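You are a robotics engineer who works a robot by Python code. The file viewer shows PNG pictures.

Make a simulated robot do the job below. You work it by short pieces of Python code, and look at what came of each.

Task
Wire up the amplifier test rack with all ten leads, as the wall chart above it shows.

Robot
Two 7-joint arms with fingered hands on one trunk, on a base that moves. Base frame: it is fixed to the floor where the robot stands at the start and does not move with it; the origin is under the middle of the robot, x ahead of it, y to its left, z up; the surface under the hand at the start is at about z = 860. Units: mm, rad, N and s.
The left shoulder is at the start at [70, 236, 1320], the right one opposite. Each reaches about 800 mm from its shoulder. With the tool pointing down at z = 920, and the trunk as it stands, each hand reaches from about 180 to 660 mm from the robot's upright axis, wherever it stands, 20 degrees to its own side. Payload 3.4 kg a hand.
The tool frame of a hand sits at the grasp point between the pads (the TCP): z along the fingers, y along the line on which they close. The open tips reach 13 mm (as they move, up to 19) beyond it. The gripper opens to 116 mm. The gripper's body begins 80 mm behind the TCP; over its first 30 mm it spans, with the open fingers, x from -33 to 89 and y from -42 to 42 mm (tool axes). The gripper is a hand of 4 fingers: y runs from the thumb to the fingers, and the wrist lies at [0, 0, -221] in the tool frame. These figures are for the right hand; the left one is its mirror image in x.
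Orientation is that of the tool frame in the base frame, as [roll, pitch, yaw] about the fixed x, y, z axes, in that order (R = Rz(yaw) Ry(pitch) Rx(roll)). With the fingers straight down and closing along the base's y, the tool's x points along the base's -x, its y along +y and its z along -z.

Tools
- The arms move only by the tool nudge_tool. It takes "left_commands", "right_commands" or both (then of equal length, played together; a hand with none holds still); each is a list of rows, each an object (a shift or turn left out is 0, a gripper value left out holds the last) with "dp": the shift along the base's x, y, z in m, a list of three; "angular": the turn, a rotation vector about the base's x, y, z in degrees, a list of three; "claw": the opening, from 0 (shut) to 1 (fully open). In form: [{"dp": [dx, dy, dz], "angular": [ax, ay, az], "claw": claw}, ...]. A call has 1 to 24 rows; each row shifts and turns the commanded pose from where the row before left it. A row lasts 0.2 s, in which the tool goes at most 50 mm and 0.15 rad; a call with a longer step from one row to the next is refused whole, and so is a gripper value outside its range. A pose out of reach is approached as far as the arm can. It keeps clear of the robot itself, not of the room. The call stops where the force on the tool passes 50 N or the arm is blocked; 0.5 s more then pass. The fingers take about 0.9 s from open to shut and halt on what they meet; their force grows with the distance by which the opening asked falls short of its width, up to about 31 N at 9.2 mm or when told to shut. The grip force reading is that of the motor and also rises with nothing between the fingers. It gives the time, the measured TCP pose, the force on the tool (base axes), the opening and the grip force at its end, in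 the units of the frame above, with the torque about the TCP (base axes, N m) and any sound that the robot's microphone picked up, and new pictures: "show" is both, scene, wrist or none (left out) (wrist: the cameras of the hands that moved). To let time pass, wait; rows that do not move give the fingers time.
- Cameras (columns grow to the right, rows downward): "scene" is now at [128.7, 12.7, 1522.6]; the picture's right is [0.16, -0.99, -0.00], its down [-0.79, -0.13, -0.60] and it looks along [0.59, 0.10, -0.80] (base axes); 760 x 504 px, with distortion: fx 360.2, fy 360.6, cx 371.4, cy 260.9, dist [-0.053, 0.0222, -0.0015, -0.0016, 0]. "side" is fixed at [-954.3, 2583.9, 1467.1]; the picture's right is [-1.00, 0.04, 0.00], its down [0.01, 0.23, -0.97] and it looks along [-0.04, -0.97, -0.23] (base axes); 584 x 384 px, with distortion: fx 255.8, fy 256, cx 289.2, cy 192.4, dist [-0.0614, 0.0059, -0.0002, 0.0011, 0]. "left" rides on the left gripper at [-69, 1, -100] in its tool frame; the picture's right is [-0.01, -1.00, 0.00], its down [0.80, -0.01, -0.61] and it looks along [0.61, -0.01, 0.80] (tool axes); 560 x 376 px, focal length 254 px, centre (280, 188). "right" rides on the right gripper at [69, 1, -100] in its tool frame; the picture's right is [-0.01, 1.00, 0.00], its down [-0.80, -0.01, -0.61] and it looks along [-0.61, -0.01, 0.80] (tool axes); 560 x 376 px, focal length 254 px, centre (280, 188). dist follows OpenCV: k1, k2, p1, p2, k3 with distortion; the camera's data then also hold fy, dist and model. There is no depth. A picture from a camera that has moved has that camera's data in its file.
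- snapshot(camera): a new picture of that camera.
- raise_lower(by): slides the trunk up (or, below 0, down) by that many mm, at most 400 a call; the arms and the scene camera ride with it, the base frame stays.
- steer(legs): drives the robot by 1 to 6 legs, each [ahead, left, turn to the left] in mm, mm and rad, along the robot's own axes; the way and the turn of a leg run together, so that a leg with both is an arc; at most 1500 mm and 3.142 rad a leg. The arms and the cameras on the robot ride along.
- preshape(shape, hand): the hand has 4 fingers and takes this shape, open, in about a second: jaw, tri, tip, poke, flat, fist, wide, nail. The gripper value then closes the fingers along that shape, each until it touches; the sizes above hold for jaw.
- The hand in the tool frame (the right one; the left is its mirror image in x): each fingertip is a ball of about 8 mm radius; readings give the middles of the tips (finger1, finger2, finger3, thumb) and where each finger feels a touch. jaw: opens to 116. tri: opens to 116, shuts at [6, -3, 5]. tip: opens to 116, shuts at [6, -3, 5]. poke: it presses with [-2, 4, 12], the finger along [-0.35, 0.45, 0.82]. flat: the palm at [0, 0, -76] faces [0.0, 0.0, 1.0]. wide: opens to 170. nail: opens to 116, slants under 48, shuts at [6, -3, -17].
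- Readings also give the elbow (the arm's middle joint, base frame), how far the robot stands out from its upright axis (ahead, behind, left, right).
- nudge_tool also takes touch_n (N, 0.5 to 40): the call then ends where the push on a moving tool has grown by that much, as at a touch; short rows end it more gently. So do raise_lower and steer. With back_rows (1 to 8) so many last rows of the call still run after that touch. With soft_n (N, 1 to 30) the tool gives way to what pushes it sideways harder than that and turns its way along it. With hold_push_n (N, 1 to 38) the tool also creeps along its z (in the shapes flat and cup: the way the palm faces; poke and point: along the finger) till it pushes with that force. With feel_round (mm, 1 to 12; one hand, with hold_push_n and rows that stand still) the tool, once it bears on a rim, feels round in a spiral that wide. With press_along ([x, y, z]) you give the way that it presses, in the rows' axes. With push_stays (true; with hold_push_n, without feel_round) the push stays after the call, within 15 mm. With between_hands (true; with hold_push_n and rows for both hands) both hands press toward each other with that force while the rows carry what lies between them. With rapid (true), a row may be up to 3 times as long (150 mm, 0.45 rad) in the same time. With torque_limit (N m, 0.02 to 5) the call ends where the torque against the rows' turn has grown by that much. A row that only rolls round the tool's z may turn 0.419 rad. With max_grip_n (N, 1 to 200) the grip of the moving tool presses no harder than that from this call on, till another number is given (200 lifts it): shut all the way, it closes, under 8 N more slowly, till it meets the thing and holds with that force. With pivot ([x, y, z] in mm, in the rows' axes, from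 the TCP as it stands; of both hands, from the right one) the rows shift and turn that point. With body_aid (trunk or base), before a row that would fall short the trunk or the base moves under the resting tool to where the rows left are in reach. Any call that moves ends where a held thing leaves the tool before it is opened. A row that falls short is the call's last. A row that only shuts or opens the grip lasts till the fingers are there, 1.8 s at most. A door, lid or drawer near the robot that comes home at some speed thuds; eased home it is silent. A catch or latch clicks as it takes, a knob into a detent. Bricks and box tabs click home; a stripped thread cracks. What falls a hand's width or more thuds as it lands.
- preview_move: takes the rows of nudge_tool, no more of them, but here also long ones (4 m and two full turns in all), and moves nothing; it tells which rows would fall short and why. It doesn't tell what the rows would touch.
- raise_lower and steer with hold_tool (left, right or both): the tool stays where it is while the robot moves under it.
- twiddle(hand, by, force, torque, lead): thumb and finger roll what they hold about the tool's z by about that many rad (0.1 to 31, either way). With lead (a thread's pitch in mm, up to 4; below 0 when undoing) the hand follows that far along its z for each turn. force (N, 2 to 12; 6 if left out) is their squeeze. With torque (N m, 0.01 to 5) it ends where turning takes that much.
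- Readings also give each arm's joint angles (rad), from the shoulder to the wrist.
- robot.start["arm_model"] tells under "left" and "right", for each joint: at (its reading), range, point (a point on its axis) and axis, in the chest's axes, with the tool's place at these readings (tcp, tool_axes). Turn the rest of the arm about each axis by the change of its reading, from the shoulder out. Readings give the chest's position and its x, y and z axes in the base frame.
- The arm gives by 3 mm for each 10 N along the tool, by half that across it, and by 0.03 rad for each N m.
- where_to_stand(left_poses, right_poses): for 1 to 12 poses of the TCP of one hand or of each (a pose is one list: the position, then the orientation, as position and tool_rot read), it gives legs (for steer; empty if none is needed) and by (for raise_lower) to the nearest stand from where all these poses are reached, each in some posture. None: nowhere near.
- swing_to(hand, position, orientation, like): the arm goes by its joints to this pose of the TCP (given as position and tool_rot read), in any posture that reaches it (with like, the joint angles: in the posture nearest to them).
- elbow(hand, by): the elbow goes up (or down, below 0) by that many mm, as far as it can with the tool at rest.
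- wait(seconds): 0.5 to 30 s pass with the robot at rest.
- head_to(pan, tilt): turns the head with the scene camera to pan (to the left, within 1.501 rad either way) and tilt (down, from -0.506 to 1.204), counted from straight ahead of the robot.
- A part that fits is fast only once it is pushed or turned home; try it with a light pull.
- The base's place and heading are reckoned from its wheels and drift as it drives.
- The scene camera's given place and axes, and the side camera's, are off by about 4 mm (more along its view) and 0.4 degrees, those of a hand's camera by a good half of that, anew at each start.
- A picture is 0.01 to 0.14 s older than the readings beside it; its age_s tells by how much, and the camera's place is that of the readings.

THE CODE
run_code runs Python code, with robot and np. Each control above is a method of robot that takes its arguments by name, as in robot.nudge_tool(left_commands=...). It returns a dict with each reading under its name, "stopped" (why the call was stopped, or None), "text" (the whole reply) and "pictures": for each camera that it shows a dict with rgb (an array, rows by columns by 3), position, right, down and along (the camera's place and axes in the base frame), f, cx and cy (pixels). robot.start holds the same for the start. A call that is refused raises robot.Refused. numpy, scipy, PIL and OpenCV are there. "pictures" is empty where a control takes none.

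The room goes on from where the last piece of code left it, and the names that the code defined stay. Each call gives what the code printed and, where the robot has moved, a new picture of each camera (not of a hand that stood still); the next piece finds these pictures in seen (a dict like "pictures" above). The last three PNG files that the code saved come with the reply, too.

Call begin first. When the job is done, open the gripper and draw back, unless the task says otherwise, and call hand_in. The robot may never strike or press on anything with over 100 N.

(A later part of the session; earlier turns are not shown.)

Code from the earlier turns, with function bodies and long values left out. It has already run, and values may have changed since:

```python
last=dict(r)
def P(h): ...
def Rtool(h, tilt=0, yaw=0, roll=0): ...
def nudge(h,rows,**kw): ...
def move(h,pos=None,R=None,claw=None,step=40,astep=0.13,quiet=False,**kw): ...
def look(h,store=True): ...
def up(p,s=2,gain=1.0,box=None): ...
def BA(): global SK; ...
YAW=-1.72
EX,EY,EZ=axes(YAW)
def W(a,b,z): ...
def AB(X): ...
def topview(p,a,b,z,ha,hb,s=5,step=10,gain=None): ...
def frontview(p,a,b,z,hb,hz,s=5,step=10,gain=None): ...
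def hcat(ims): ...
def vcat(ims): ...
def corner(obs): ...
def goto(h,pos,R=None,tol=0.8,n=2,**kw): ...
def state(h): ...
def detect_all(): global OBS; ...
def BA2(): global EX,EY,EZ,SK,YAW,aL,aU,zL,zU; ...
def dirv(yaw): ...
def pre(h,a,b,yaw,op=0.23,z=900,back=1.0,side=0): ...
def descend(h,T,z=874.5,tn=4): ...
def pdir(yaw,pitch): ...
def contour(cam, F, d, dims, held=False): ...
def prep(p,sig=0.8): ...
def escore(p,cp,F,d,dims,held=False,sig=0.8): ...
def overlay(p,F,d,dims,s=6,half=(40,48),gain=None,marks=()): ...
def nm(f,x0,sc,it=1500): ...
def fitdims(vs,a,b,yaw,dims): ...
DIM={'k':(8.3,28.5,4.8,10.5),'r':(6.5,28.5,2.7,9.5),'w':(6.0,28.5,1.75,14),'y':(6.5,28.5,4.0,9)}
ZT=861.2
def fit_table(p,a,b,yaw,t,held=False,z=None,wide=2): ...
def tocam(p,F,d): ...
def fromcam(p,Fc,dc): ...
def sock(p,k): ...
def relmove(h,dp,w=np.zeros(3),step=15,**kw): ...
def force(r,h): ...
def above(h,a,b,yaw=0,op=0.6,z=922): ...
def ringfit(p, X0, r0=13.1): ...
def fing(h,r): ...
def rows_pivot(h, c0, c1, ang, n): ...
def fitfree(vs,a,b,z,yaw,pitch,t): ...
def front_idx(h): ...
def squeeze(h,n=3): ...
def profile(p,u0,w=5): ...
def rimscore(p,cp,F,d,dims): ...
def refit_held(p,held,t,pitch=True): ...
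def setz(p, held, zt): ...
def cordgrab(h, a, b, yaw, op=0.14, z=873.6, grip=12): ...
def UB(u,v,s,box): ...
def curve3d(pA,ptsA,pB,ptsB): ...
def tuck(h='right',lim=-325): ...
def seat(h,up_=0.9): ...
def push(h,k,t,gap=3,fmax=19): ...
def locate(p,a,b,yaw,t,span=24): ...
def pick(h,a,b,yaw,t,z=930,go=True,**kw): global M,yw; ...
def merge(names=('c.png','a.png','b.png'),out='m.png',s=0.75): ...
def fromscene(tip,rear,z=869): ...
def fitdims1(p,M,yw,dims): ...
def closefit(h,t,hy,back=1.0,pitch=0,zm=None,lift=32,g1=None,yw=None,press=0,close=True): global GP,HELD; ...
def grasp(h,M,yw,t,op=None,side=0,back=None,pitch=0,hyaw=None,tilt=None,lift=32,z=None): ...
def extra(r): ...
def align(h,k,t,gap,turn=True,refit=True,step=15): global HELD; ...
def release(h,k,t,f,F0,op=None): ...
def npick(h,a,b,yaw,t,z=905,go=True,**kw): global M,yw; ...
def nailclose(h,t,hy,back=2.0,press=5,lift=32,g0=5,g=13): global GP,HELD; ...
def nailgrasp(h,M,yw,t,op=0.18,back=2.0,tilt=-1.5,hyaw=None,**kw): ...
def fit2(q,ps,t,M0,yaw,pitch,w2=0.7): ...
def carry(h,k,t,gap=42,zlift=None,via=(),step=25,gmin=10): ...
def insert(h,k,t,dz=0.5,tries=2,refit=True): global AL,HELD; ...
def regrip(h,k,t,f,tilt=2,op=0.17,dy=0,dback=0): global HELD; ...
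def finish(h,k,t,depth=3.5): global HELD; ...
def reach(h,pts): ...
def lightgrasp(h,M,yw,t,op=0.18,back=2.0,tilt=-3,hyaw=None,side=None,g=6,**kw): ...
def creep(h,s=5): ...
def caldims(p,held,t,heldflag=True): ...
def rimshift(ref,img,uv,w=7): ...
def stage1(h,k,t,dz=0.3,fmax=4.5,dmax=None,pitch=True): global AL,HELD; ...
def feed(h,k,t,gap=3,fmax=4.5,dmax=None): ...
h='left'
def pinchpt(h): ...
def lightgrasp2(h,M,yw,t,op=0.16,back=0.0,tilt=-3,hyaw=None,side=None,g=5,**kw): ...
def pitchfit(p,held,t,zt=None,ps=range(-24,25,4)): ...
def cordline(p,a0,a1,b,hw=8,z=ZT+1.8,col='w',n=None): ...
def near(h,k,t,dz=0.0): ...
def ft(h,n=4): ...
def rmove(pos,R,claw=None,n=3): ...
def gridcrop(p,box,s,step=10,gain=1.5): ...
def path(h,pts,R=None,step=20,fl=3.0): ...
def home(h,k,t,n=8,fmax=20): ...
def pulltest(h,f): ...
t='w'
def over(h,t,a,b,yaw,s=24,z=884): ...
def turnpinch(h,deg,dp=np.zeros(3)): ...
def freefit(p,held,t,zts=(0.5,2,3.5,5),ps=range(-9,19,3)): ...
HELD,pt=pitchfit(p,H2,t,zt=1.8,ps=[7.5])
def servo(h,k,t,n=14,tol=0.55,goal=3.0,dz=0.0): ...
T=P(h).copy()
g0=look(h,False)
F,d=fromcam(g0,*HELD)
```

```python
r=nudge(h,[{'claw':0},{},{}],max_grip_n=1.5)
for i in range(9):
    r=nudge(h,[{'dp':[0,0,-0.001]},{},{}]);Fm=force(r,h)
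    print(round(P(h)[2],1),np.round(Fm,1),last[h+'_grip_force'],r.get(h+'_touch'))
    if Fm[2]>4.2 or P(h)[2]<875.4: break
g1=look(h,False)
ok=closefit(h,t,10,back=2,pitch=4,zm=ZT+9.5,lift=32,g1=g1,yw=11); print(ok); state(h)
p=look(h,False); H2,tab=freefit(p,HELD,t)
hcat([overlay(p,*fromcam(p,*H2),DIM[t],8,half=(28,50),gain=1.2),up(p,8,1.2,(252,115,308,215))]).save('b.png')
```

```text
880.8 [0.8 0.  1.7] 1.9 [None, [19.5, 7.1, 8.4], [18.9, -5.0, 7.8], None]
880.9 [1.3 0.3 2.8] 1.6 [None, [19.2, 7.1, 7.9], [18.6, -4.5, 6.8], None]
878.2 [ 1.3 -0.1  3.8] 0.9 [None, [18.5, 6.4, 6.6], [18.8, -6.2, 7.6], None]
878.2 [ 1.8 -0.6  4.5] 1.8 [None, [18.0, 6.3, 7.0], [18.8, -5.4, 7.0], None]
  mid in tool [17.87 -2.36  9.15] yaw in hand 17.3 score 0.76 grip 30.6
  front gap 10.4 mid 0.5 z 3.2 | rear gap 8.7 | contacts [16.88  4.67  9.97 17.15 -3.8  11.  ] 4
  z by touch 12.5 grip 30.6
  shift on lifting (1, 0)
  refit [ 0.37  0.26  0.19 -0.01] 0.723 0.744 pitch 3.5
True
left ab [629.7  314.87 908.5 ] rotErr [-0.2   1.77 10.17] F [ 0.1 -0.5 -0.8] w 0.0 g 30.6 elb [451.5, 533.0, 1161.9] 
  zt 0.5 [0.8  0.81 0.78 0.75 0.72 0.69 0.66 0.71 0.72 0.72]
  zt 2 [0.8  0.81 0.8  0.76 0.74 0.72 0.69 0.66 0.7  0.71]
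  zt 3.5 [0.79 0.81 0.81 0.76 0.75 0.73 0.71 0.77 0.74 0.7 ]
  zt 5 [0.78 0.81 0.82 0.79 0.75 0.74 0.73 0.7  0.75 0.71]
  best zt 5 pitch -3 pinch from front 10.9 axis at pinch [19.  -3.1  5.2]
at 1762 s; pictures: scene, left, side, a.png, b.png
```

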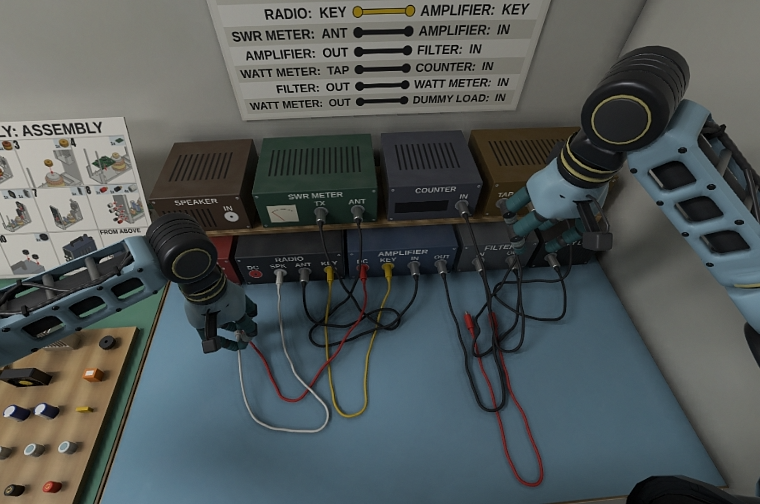

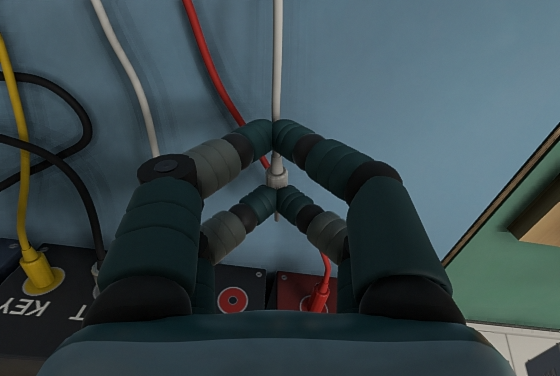

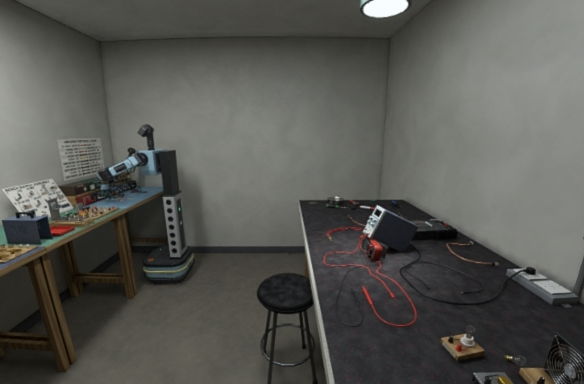

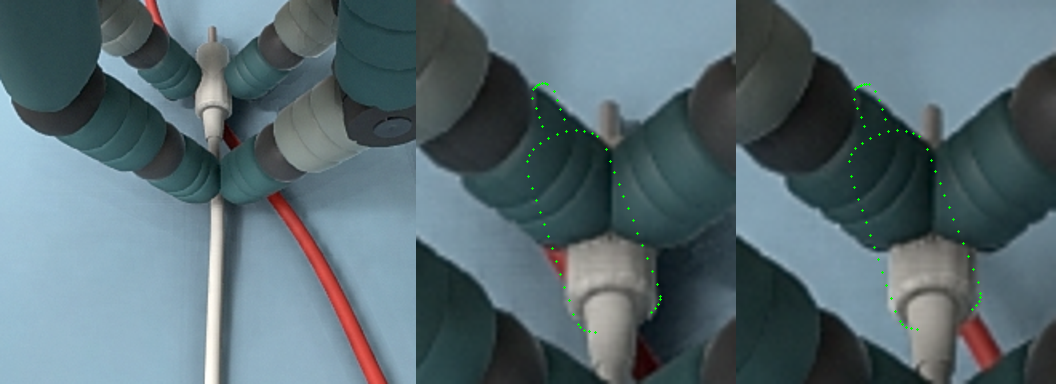

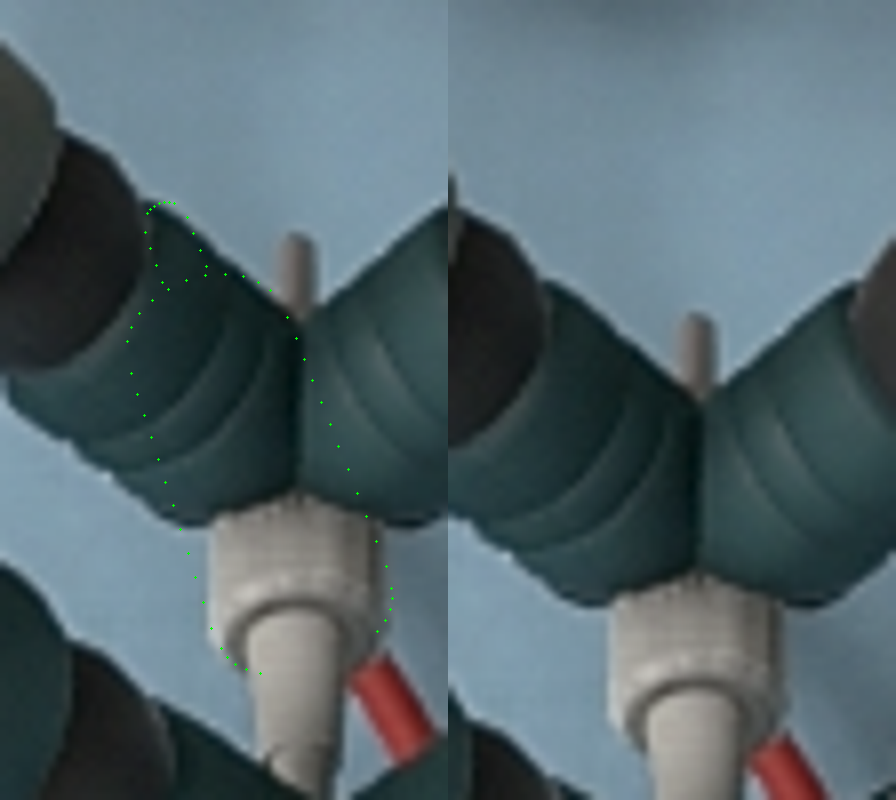

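```python
T=P(h).copy(); move(h,T+(892-T[2])*EZ,None,step=8,quiet=True); r=descend(h,T,880,2.0); g0=look(h,False)
nudge(h,[{'claw':0.12},{}]); g1=look(h,False)
T=P(h).copy(); r=descend(h,T,875.8,2.0); g2=look(h,False)
hcat([up(g,4,1.2,(220,110,330,260)) for g in (g0,g1,g2)]).save('a.png')
```

```text
left ab [631.03 314.11 881.7 ] rotErr [-0.2   1.77 10.17] F [ 0.3 -0.4  0. ] w 0.0 g 30.9 elb [452.4, 529.5, 1153.6] stopped in row 3 (left hand): the force on the tool changed by as much as was asked; the commanded pose now lies on the row's line, as far along as the tool got
left ab [631.12 314.31 876.6 ] rotErr [-0.2   1.77 10.17] F [-0.1  0.7  0.7] w 14.6 g 0.0 elb [454.3, 528.7, 1148.2] stopped in row 2 (left hand): the force on the tool changed by as much as was asked; the commanded pose now lies on the row's line, as far along as the tool got
at 1769 s; pictures: scene, left, side, a.png
```

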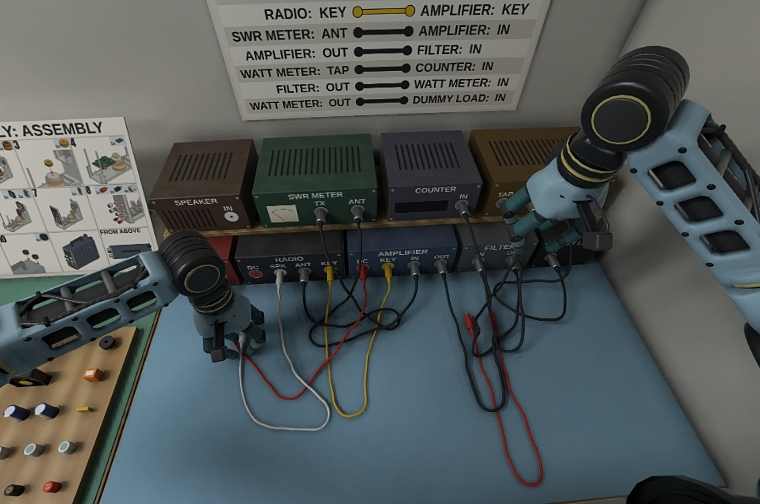

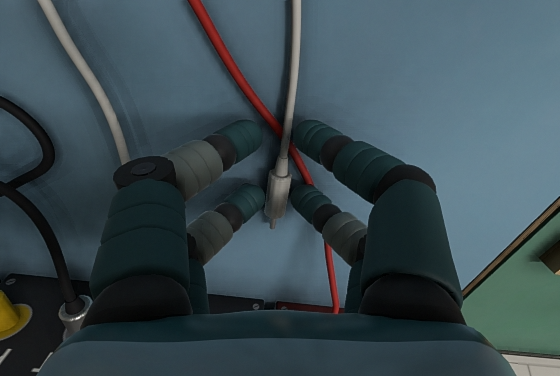

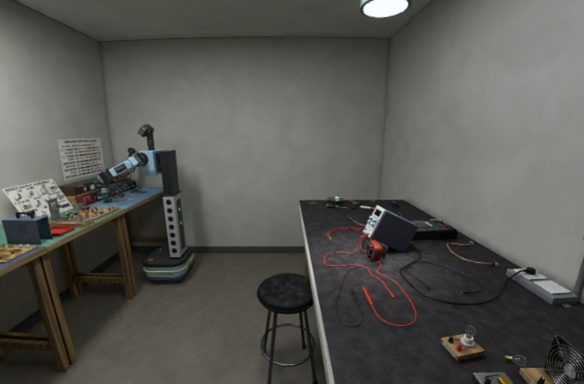

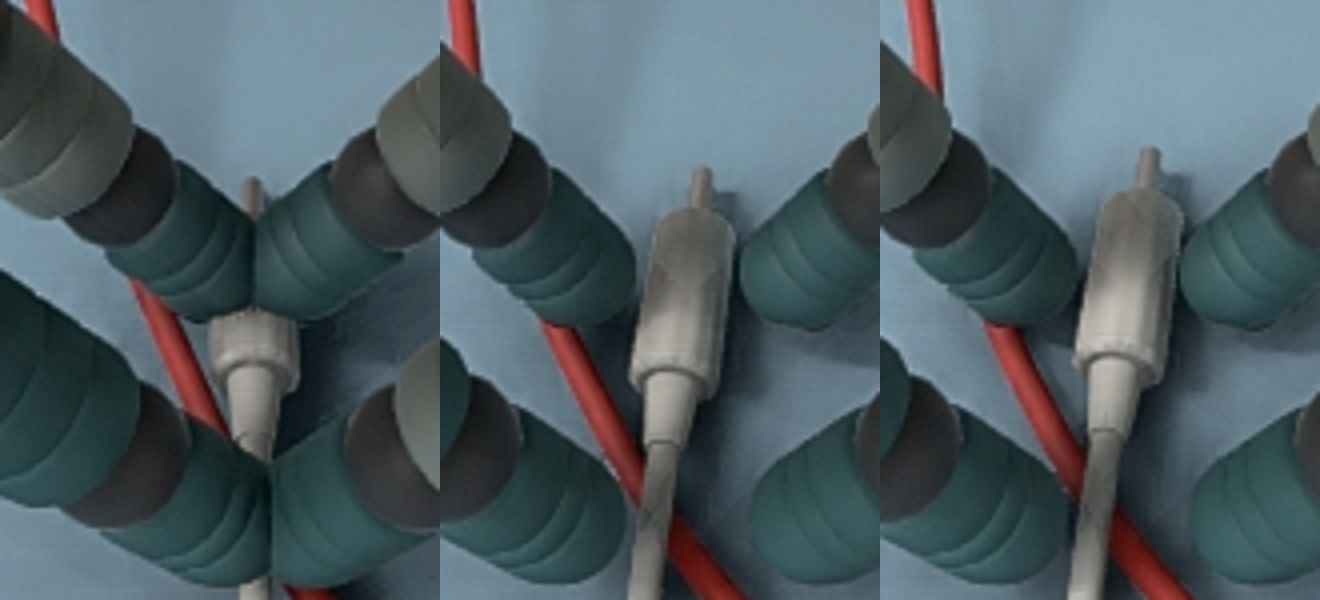

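```python
relmove(h,36*EZ,step=12); goto(h,W(615,305,925),Rtool(h,0,YAW+4),claw=0.6,n=1); p=look(h,False)
M,yw,I=locate(p,650,318,3,t)
hcat([I,topview(p,615,295,864,75,70,5)]).save('a.png')
```

```text
plug mid [650.05 316.77 867.27] yaw 2.4 score 1.14
at 1772 s; pictures: scene, left, side, a.png
```

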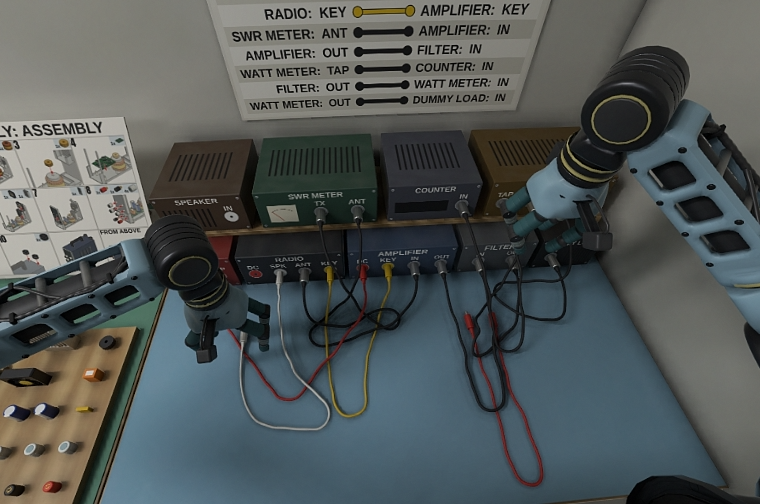

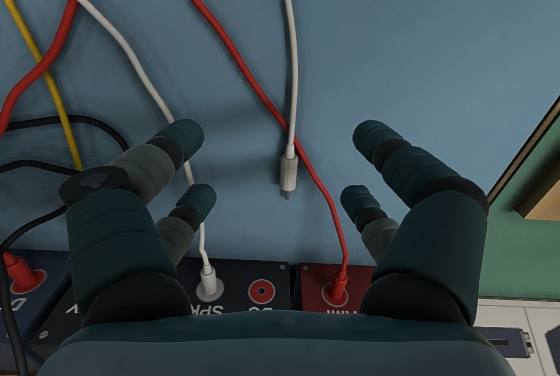

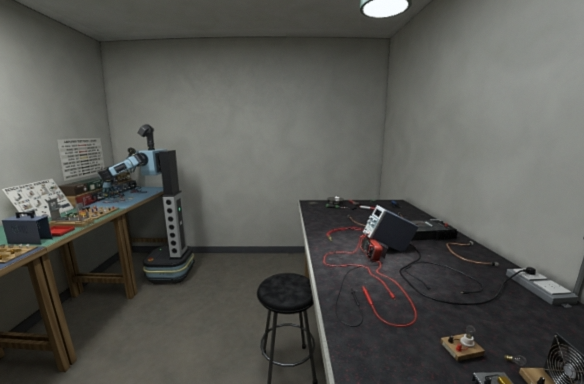

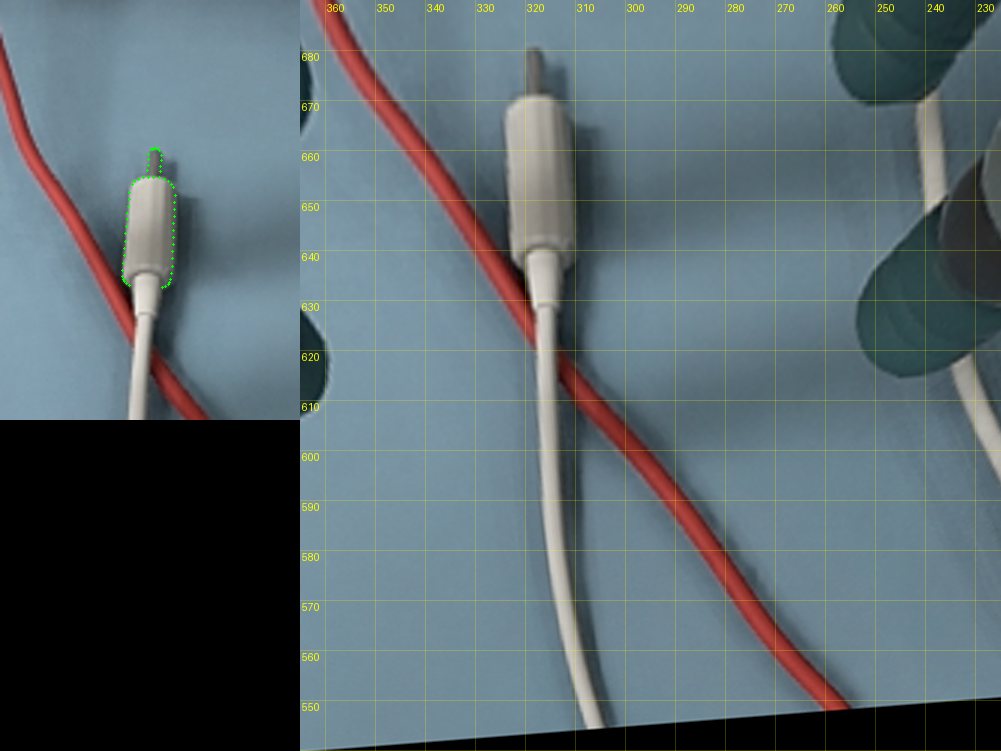

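```python
g1,g2=cordgrab(h,562,311,10,op=0.13,z=873.8,grip=12)
relmove(h,20*EZ,step=8); g3=look(h,False)
hcat([up(g,3,1.2,(200,70,360,280)) for g in(g1,g2,g3)]).save('a.png'); state(h)
```

```text
left ab [560.25 312.13 875.9 ] rotErr [-0.26 -0.13  9.71] F [ 0.4 -0.3  0. ] w 13.5 g 0.0 elb [419.0, 559.6, 1151.8] 
  touch None tips [[-18.8, 6.7, 6.7], [19.4, 4.8, 5.8], [18.6, -5.9, 5.8], [-19.1, -2.9, 5.6]] g 12.2 w 0.1
left ab [559.37 311.6  895.2 ] rotErr [-0.26 -0.13  9.71] F [-0.2 -0.2 -0.4] w 0.1 g 12.2 elb [418.4, 562.6, 1157.9]
at 1783 s; pictures: scene, left, side, a.png
```

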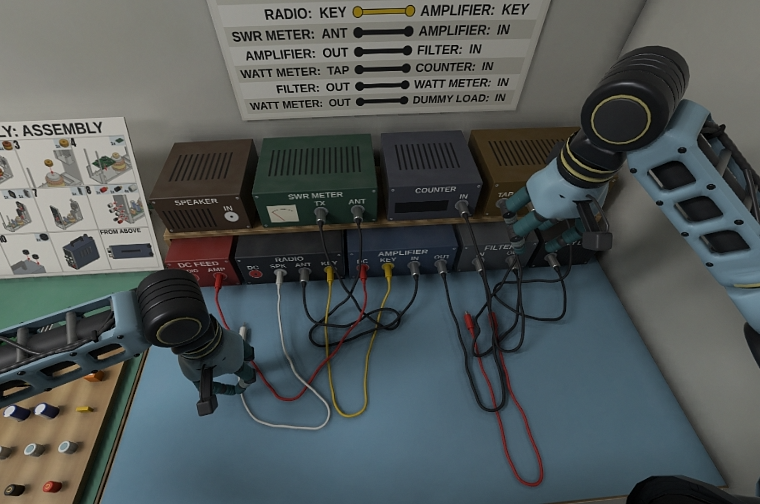

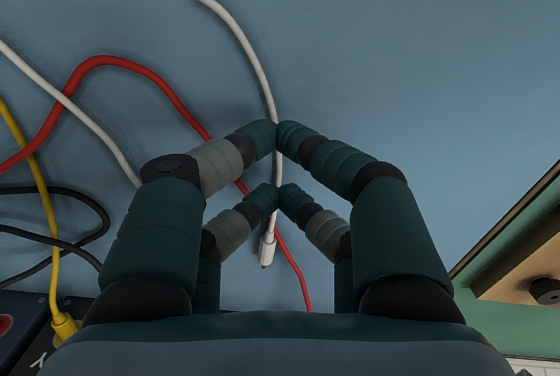

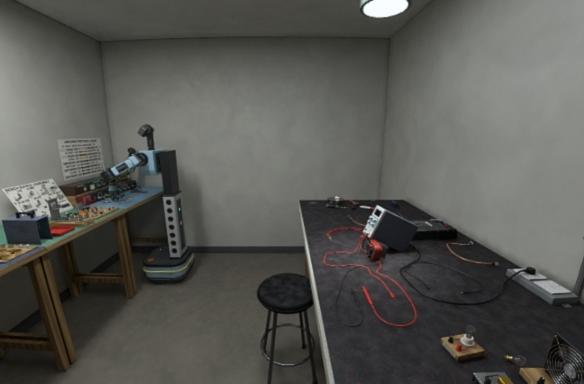

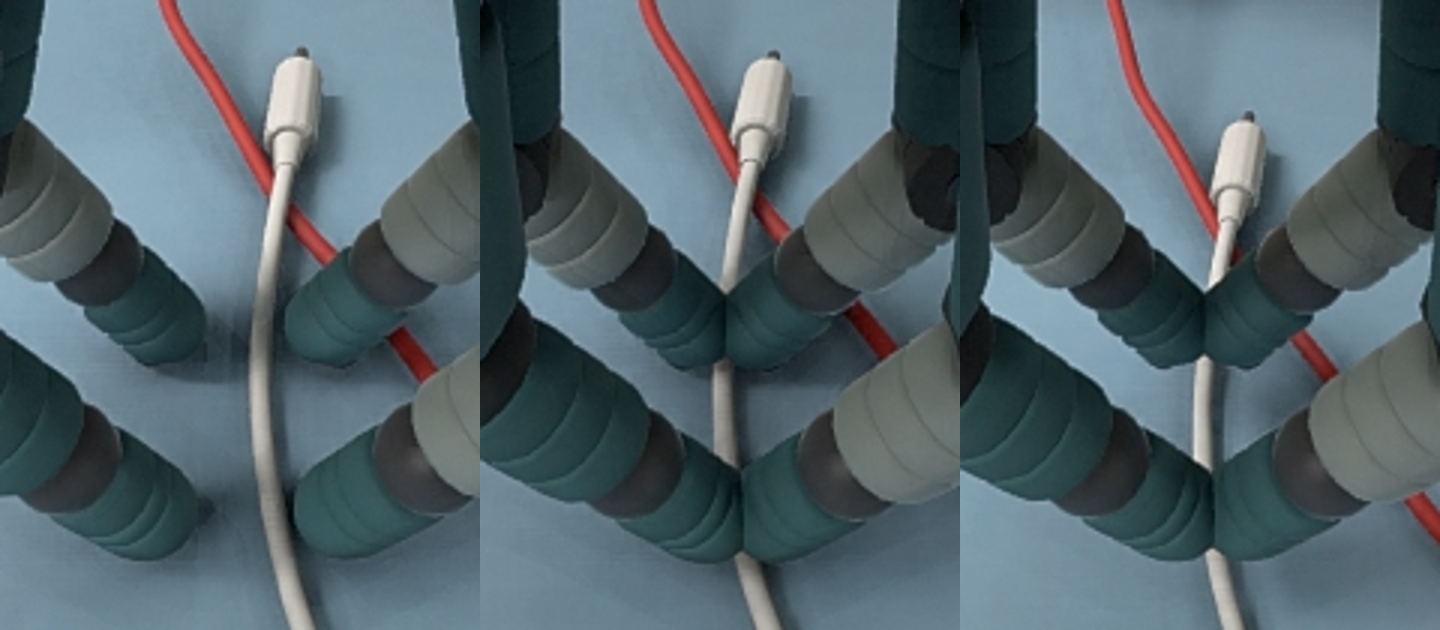

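```python
ims=[]
for dp in (15*EZ+3*EX,8*EZ-2*EX,-8*EX-2*EY):
    relmove(h,dp,step=5); q=look(h,False); ims.append(topview(q,630,315,865,55,35,6)); state(h)
hcat(ims).save('a.png')
```

```text
left ab [561.41 310.36 910.8 ] rotErr [-0.26 -0.13  9.71] F [-0.9 -0.1 -0.7] w 0.1 g 11.8 elb [417.7, 562.0, 1161.5] 
left ab [560.25 312.13 918.5 ] rotErr [-0.26 -0.13  9.71] F [ 0.2 -0.3 -0.3] w 0.1 g 11.8 elb [417.6, 560.8, 1165.4] 
left ab [552.04 308.98 918.5 ] rotErr [-0.26 -0.13  9.71] F [-0.9 -0.2 -0.4] w 0.1 g 12.0 elb [418.5, 561.5, 1165.6]
at 1795 s; pictures: scene, left, side, a.png
```

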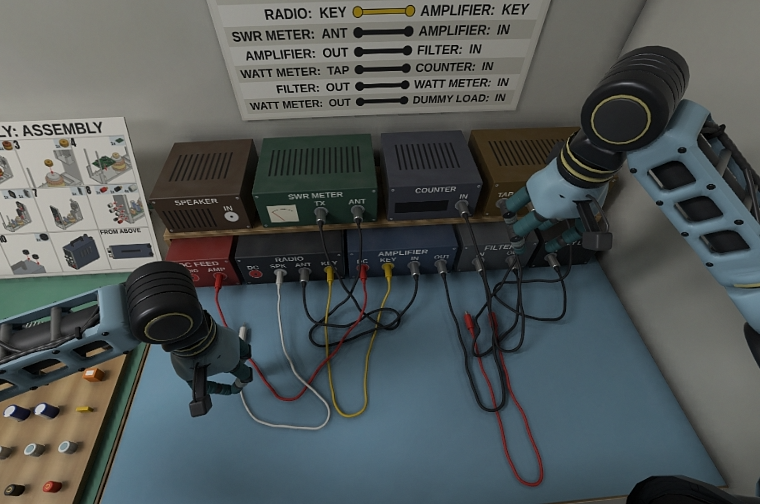

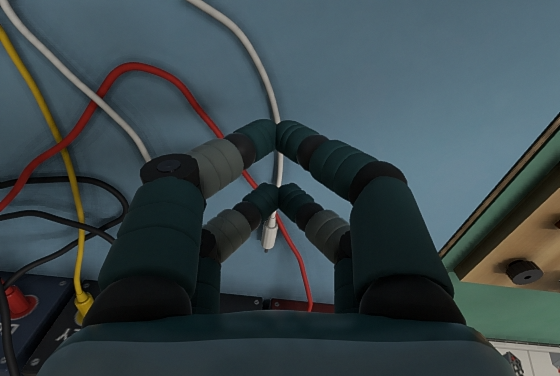

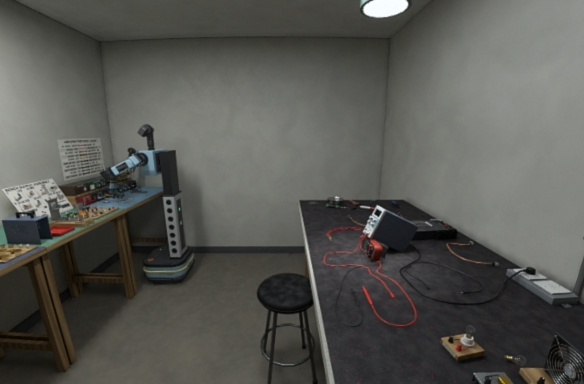

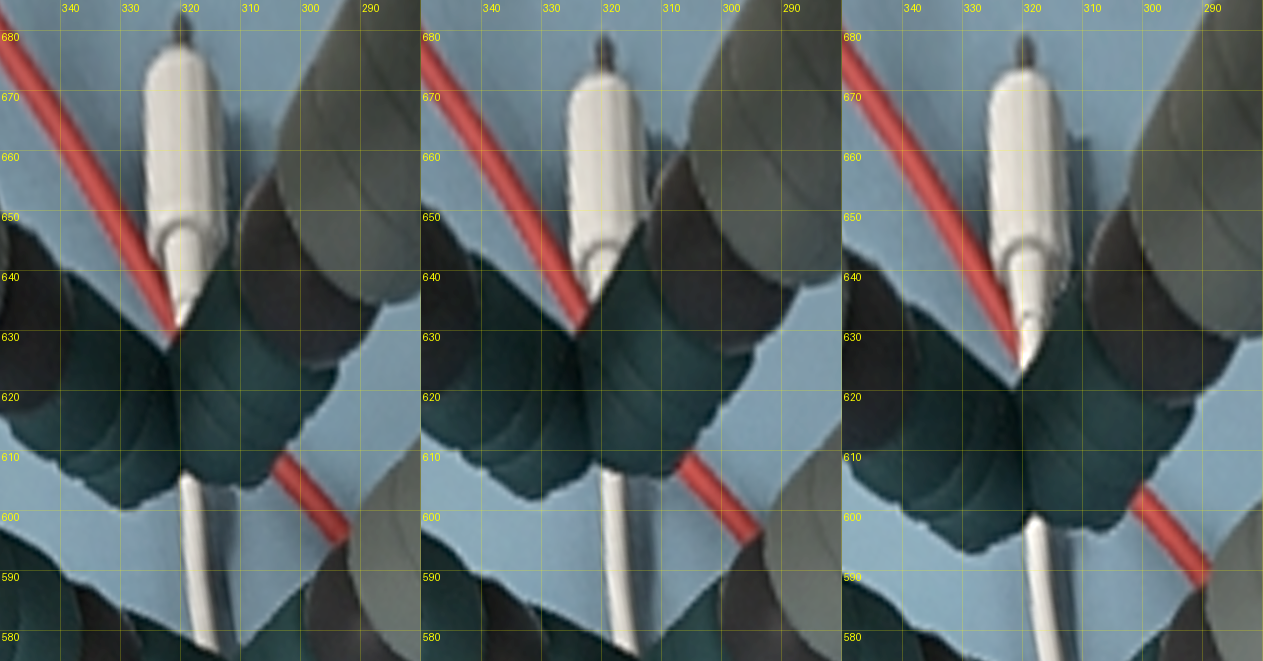

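```python
def cordgrab2(h,a,b,yaw,op=0.14,grip=14,z0=895,press=4):
    goto(h,W(a,b,z0),Rtool(h,0,YAW+yaw),claw=op)
    if h=='right': tuck(lim=-350)
    descend(h,W(a,b,z0),876,3)
    r=nudge(h,[{'dp':[0,0,-0.001]}]*8,touch_n=2.5); r=nudge(h,[{}]*4,hold_push_n=press); g1=look(h,False)
    r=nudge(h,[{'claw':0.0},{},{}],max_grip_n=grip,hold_push_n=press); fing(h,r); g2=look(h,False); state(h)
    return g1,g2
g1,g2=cordgrab2(h,562,310.5,10)
relmove(h,16*EZ,step=5); g3=look(h,False); print(last.get(h+'_touch'))
hcat([up(g,3,1.2,(200,70,360,280)) for g in(g1,g2,g3)]).save('a.png'); state(h)
```

```text
left ab [562.88 311.4  876.7 ] rotErr [-0.26 -0.01  9.82] F [-0.6 -0.3  0.2] w 16.2 g 0.1 elb [420.9, 553.6, 1155.5] 
  touch None tips [[-18.2, 6.6, 7.3], [18.9, 4.9, 6.7], [18.7, -8.3, 6.8], [-18.5, -5.1, 7.1]] g 5.3 w 0.0
left ab [562.82 310.1  875.3 ] rotErr [-0.14 -0.12  9.82] F [0.1 0.4 5.6] w 0.0 g 14.3 elb [419.6, 555.6, 1157.6] 
[None, [17.6, 17.0, 13.1], [17.3, -18.2, 13.4], [-20.7, -18.2, 13.5]]
left ab [562.66 312.   890.7 ] rotErr [-0.26 -0.01  9.82] F [-0.3 -0.4  0.5] w 0.0 g 14.5 elb [421.0, 558.7, 1160.9]
at 1808 s; pictures: scene, left, side, a.png
```

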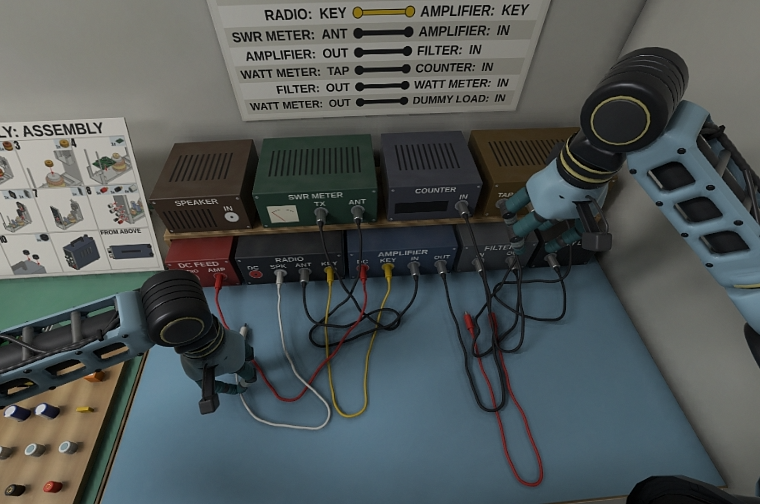

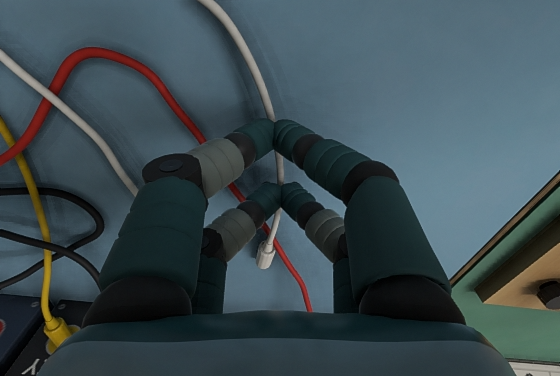

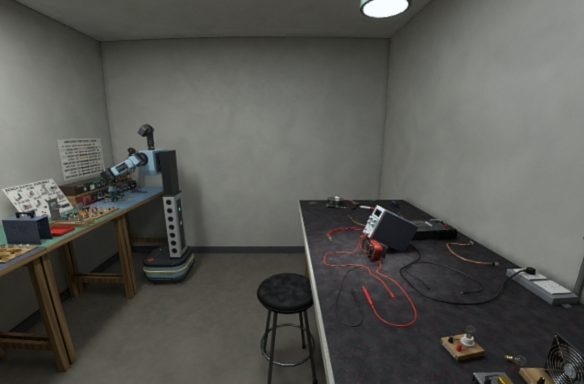

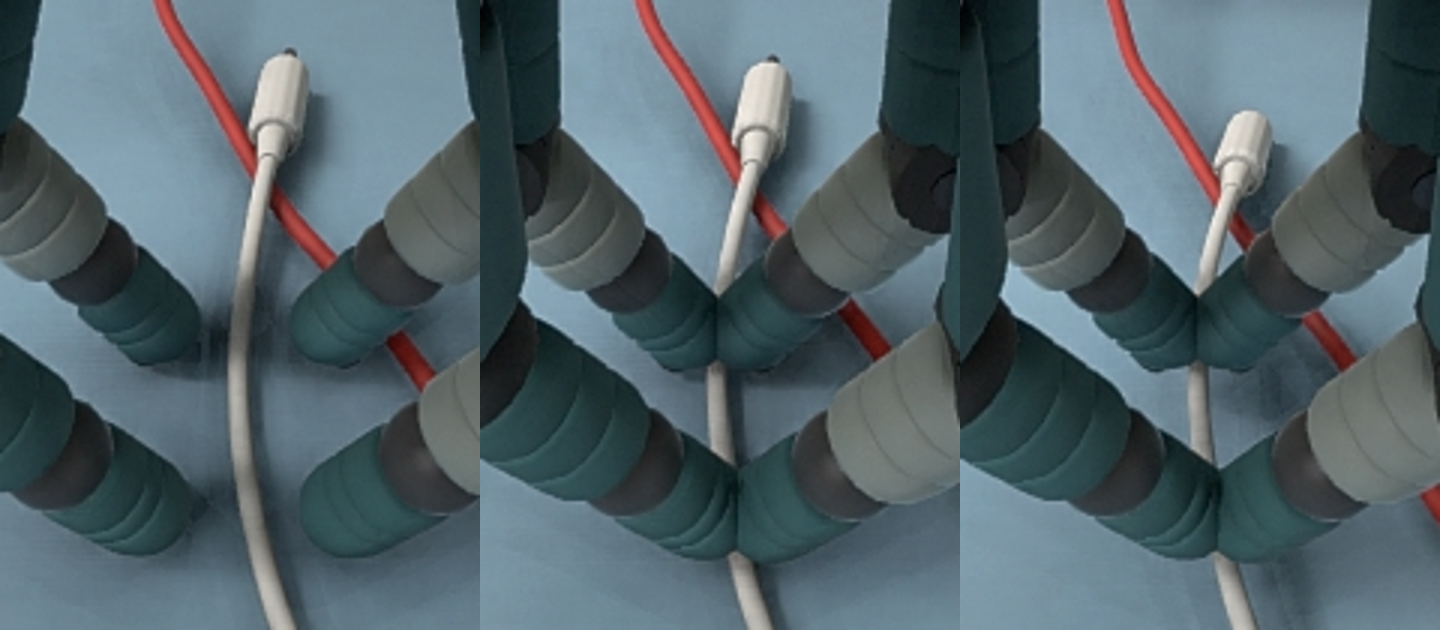

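```python
relmove(h,3*EZ); relmove(h,-25*EX-3.5*EY,step=5); q0=look(h,False)
move(h,P(h)+(877-P(h)[2])*EZ,None,step=5,quiet=True); q1=look(h,False); state(h)
hcat([topview(q,620,313,868,55,35,6) for q in(q0,q1)]+[up(q1,5,1.2,(240,70,330,200))]).save('a.png')
```

```text
left ab [537.46 308.15 877.3 ] rotErr [-0.26 -0.01  9.82] F [ 0.1 -0.1 -0.1] w 0.0 g 13.9 elb [410.8, 560.9, 1156.2]
at 1817 s; pictures: scene, left, side, a.png
```

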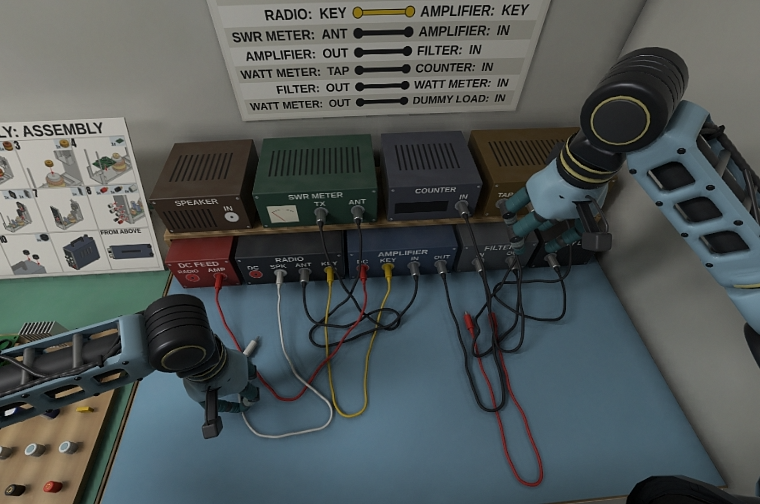

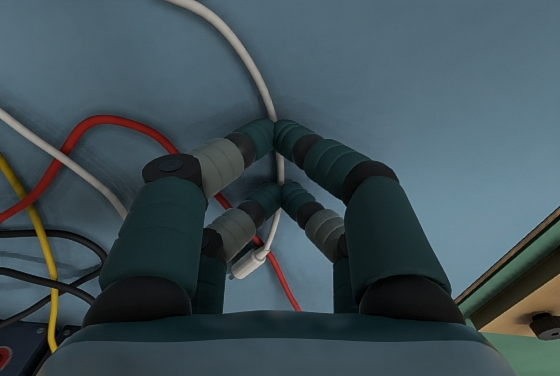

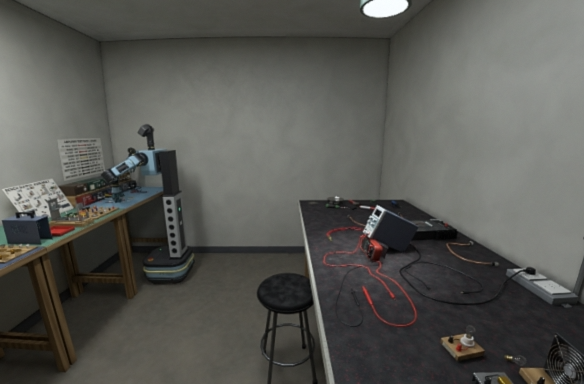

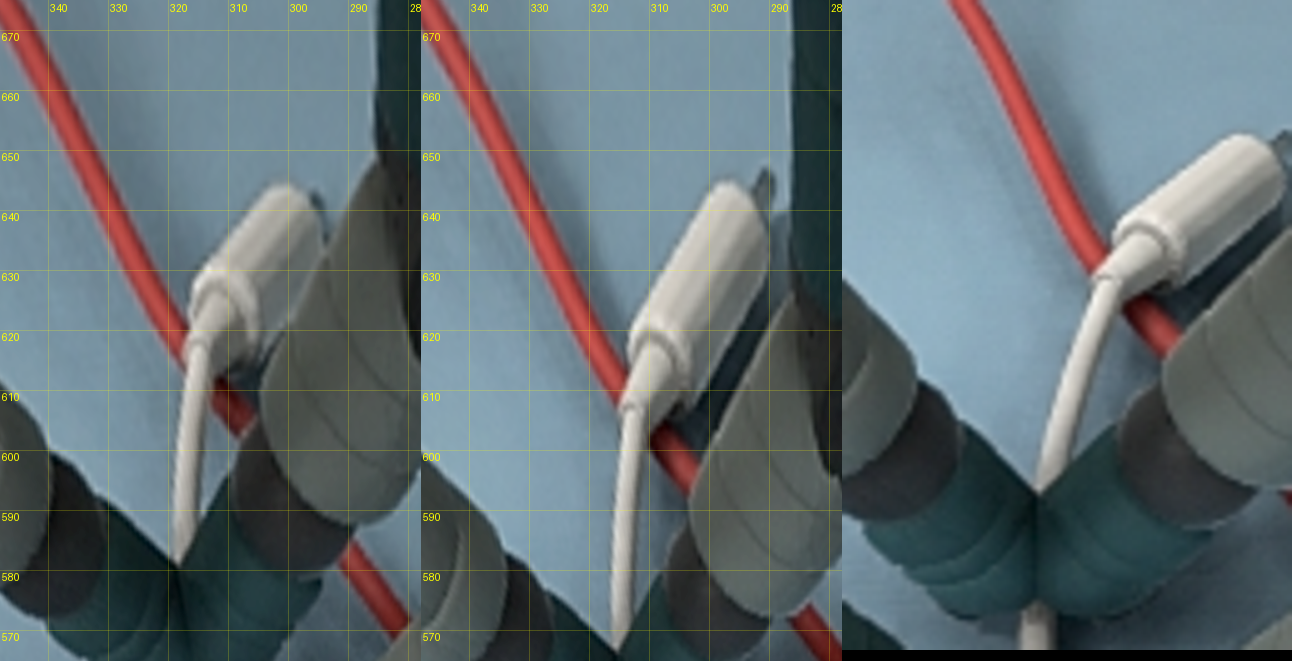

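```python
relmove(h,15*EZ,step=5); q0=look(h,False)
relmove(h,-9.5*dirv(-38),step=4); q1=look(h,False)
move(h,P(h)+(876.5-P(h)[2])*EZ,None,step=5,quiet=True); q2=look(h,False); state(h)
hcat([topview(q,615,310,868,45,35,6) for q in(q0,q1,q2)]).save('a.png')
```

```text
left ab [528.99 313.81 877.4 ] rotErr [-0.31 -0.25  9.65] F [ 0.5 -1.7  4.5] w 0.0 g 14.0 elb [405.7, 567.3, 1157.1]
at 1826 s; pictures: scene, left, side, a.png
```

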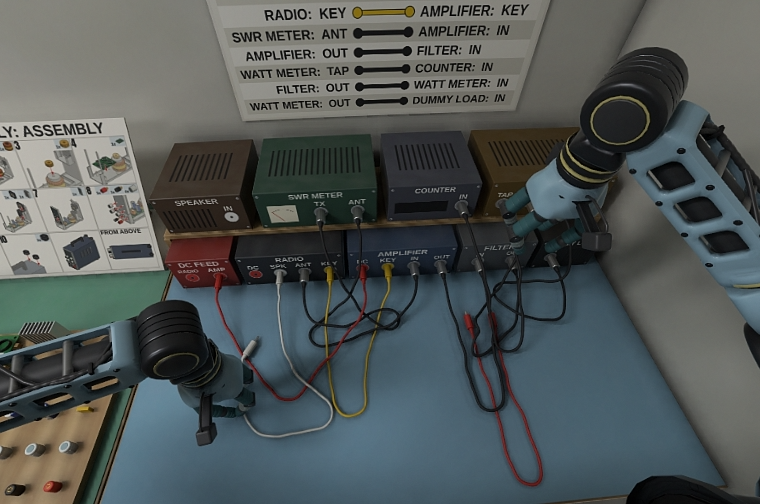

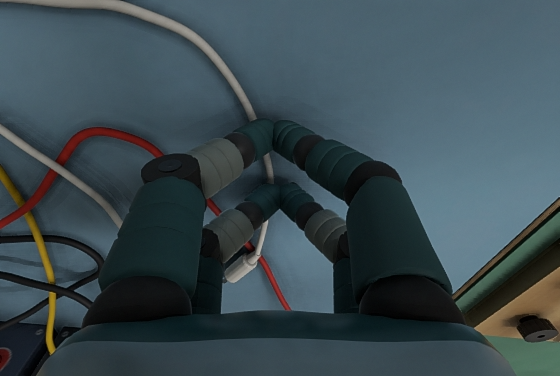

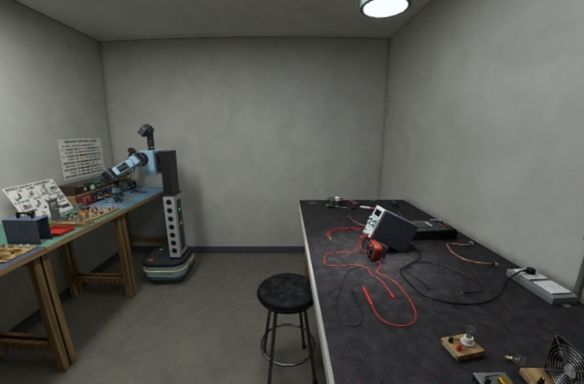

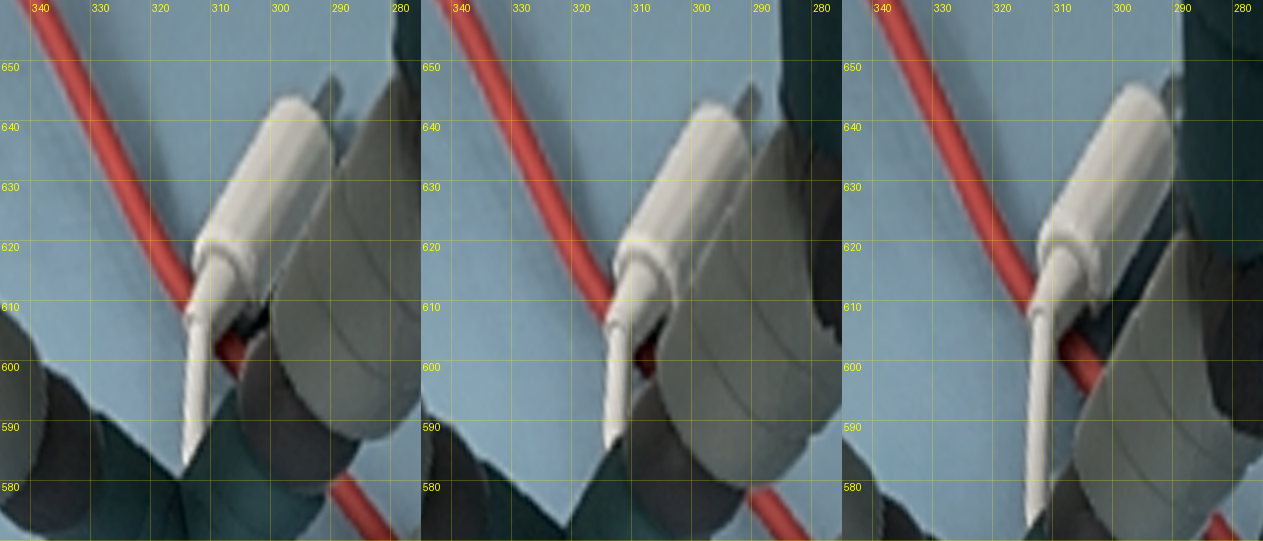

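```python
relmove(h,8*EZ); nudge(h,[{'claw':0.3},{}],max_grip_n=200); relmove(h,35*EZ)
p=above(h,620,304,-35,op=0.6,z=920); M,yw,I=locate(p,620,304,-35,t)
hcat([I,topview(p,600,305,864,60,60,6)]).save('a.png')
```

```text
left ab [602.81 317.68 919.6 ] rotErr [ -0.09   0.03 -34.7 ] F [0.6 0.2 1. ] w 69.6 g 0.1 elb [441.4, 549.6, 1175.1] 
plug mid [626.9  300.7  867.27] yaw -26.4 score 1.07
at 1835 s; pictures: scene, left, side, a.png
```

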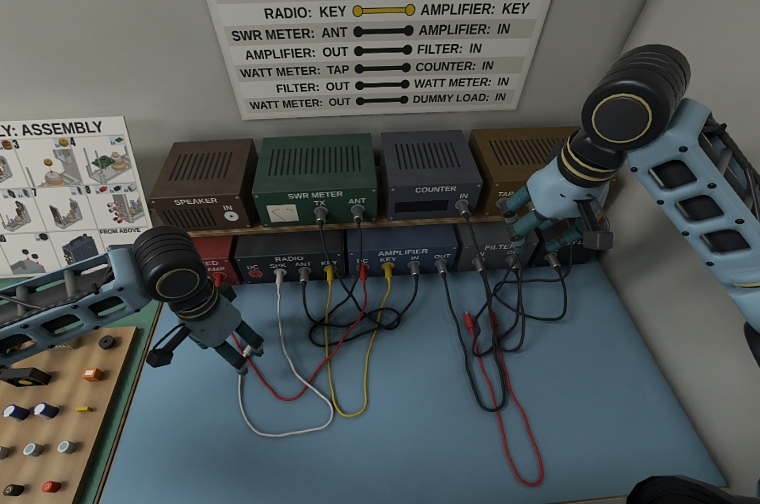

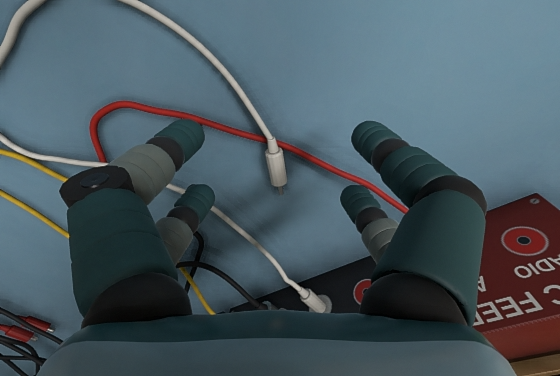

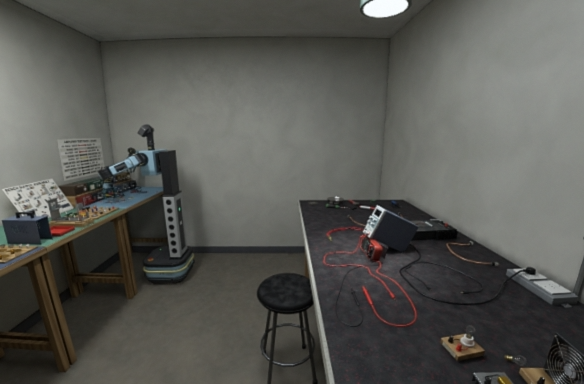

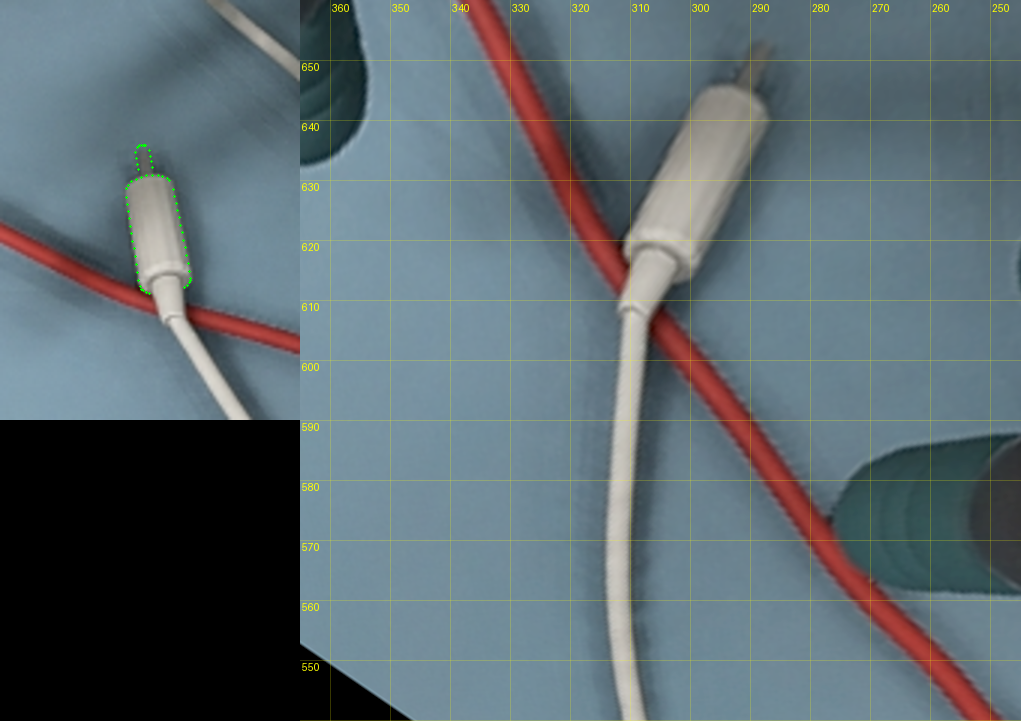

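```python
print(np.round(np.vstack([cordline(p,a,a,b,col='r',z=ZT+2.2,hw=6) for a,b in((560,268),(580,286),(590,294),(600,301))]),1).T)
goto(h,W(M[0],M[1],897)-17*dirv(yw),Rtool(h,-1,YAW+yw+3),claw=0.15)
ok=lightgrasp2(h,M,yw,t,op=0.15,back=-2,tilt=-1,hyaw=yw+3,side=-0.5,lift=10,g=4); print(ok)
if ok: q=over(h,t,589,292.5,8,s=23,z=877)
```

```text
[[560.  580.  590.  600. ]
 [269.5 284.8 292.  299.8]
 [ 60.9  66.3  65.8  56.6]]
left ab [610.55 306.21 877.2 ] rotErr [  0.32   1.47 -23.69] F [0.8 0.3 0.9] w 17.9 g 0.1 elb [449.4, 532.3, 1150.8] 
  pressed z 875.3 [None, [23.1, 17.7, 14.1], [22.7, -18.2, 13.7], None]
  mid in tool [17.77 -3.86  6.79] yaw in hand 2.3 score 0.99 grip 3.9
  front gap 22.7 mid -2.5 z 4.8 | rear gap 16.2 | contacts [18.07  3.2   5.72 19.02 -7.9   6.03] 4
  shift on lifting 0 0 grip 3.5
True
[ 9.94 -3.05  7.34]
[588.02 293.69 876.57] [ 0.98  0.18 -0.01]
  front gap 22.7 mid -2.5 z 4.8 | rear gap 16.2 | contacts [17.8  2.7  5.9 19.2 -8.3  5.5] 1
at 1854 s; pictures: scene, left, side, a.png, b.png
```

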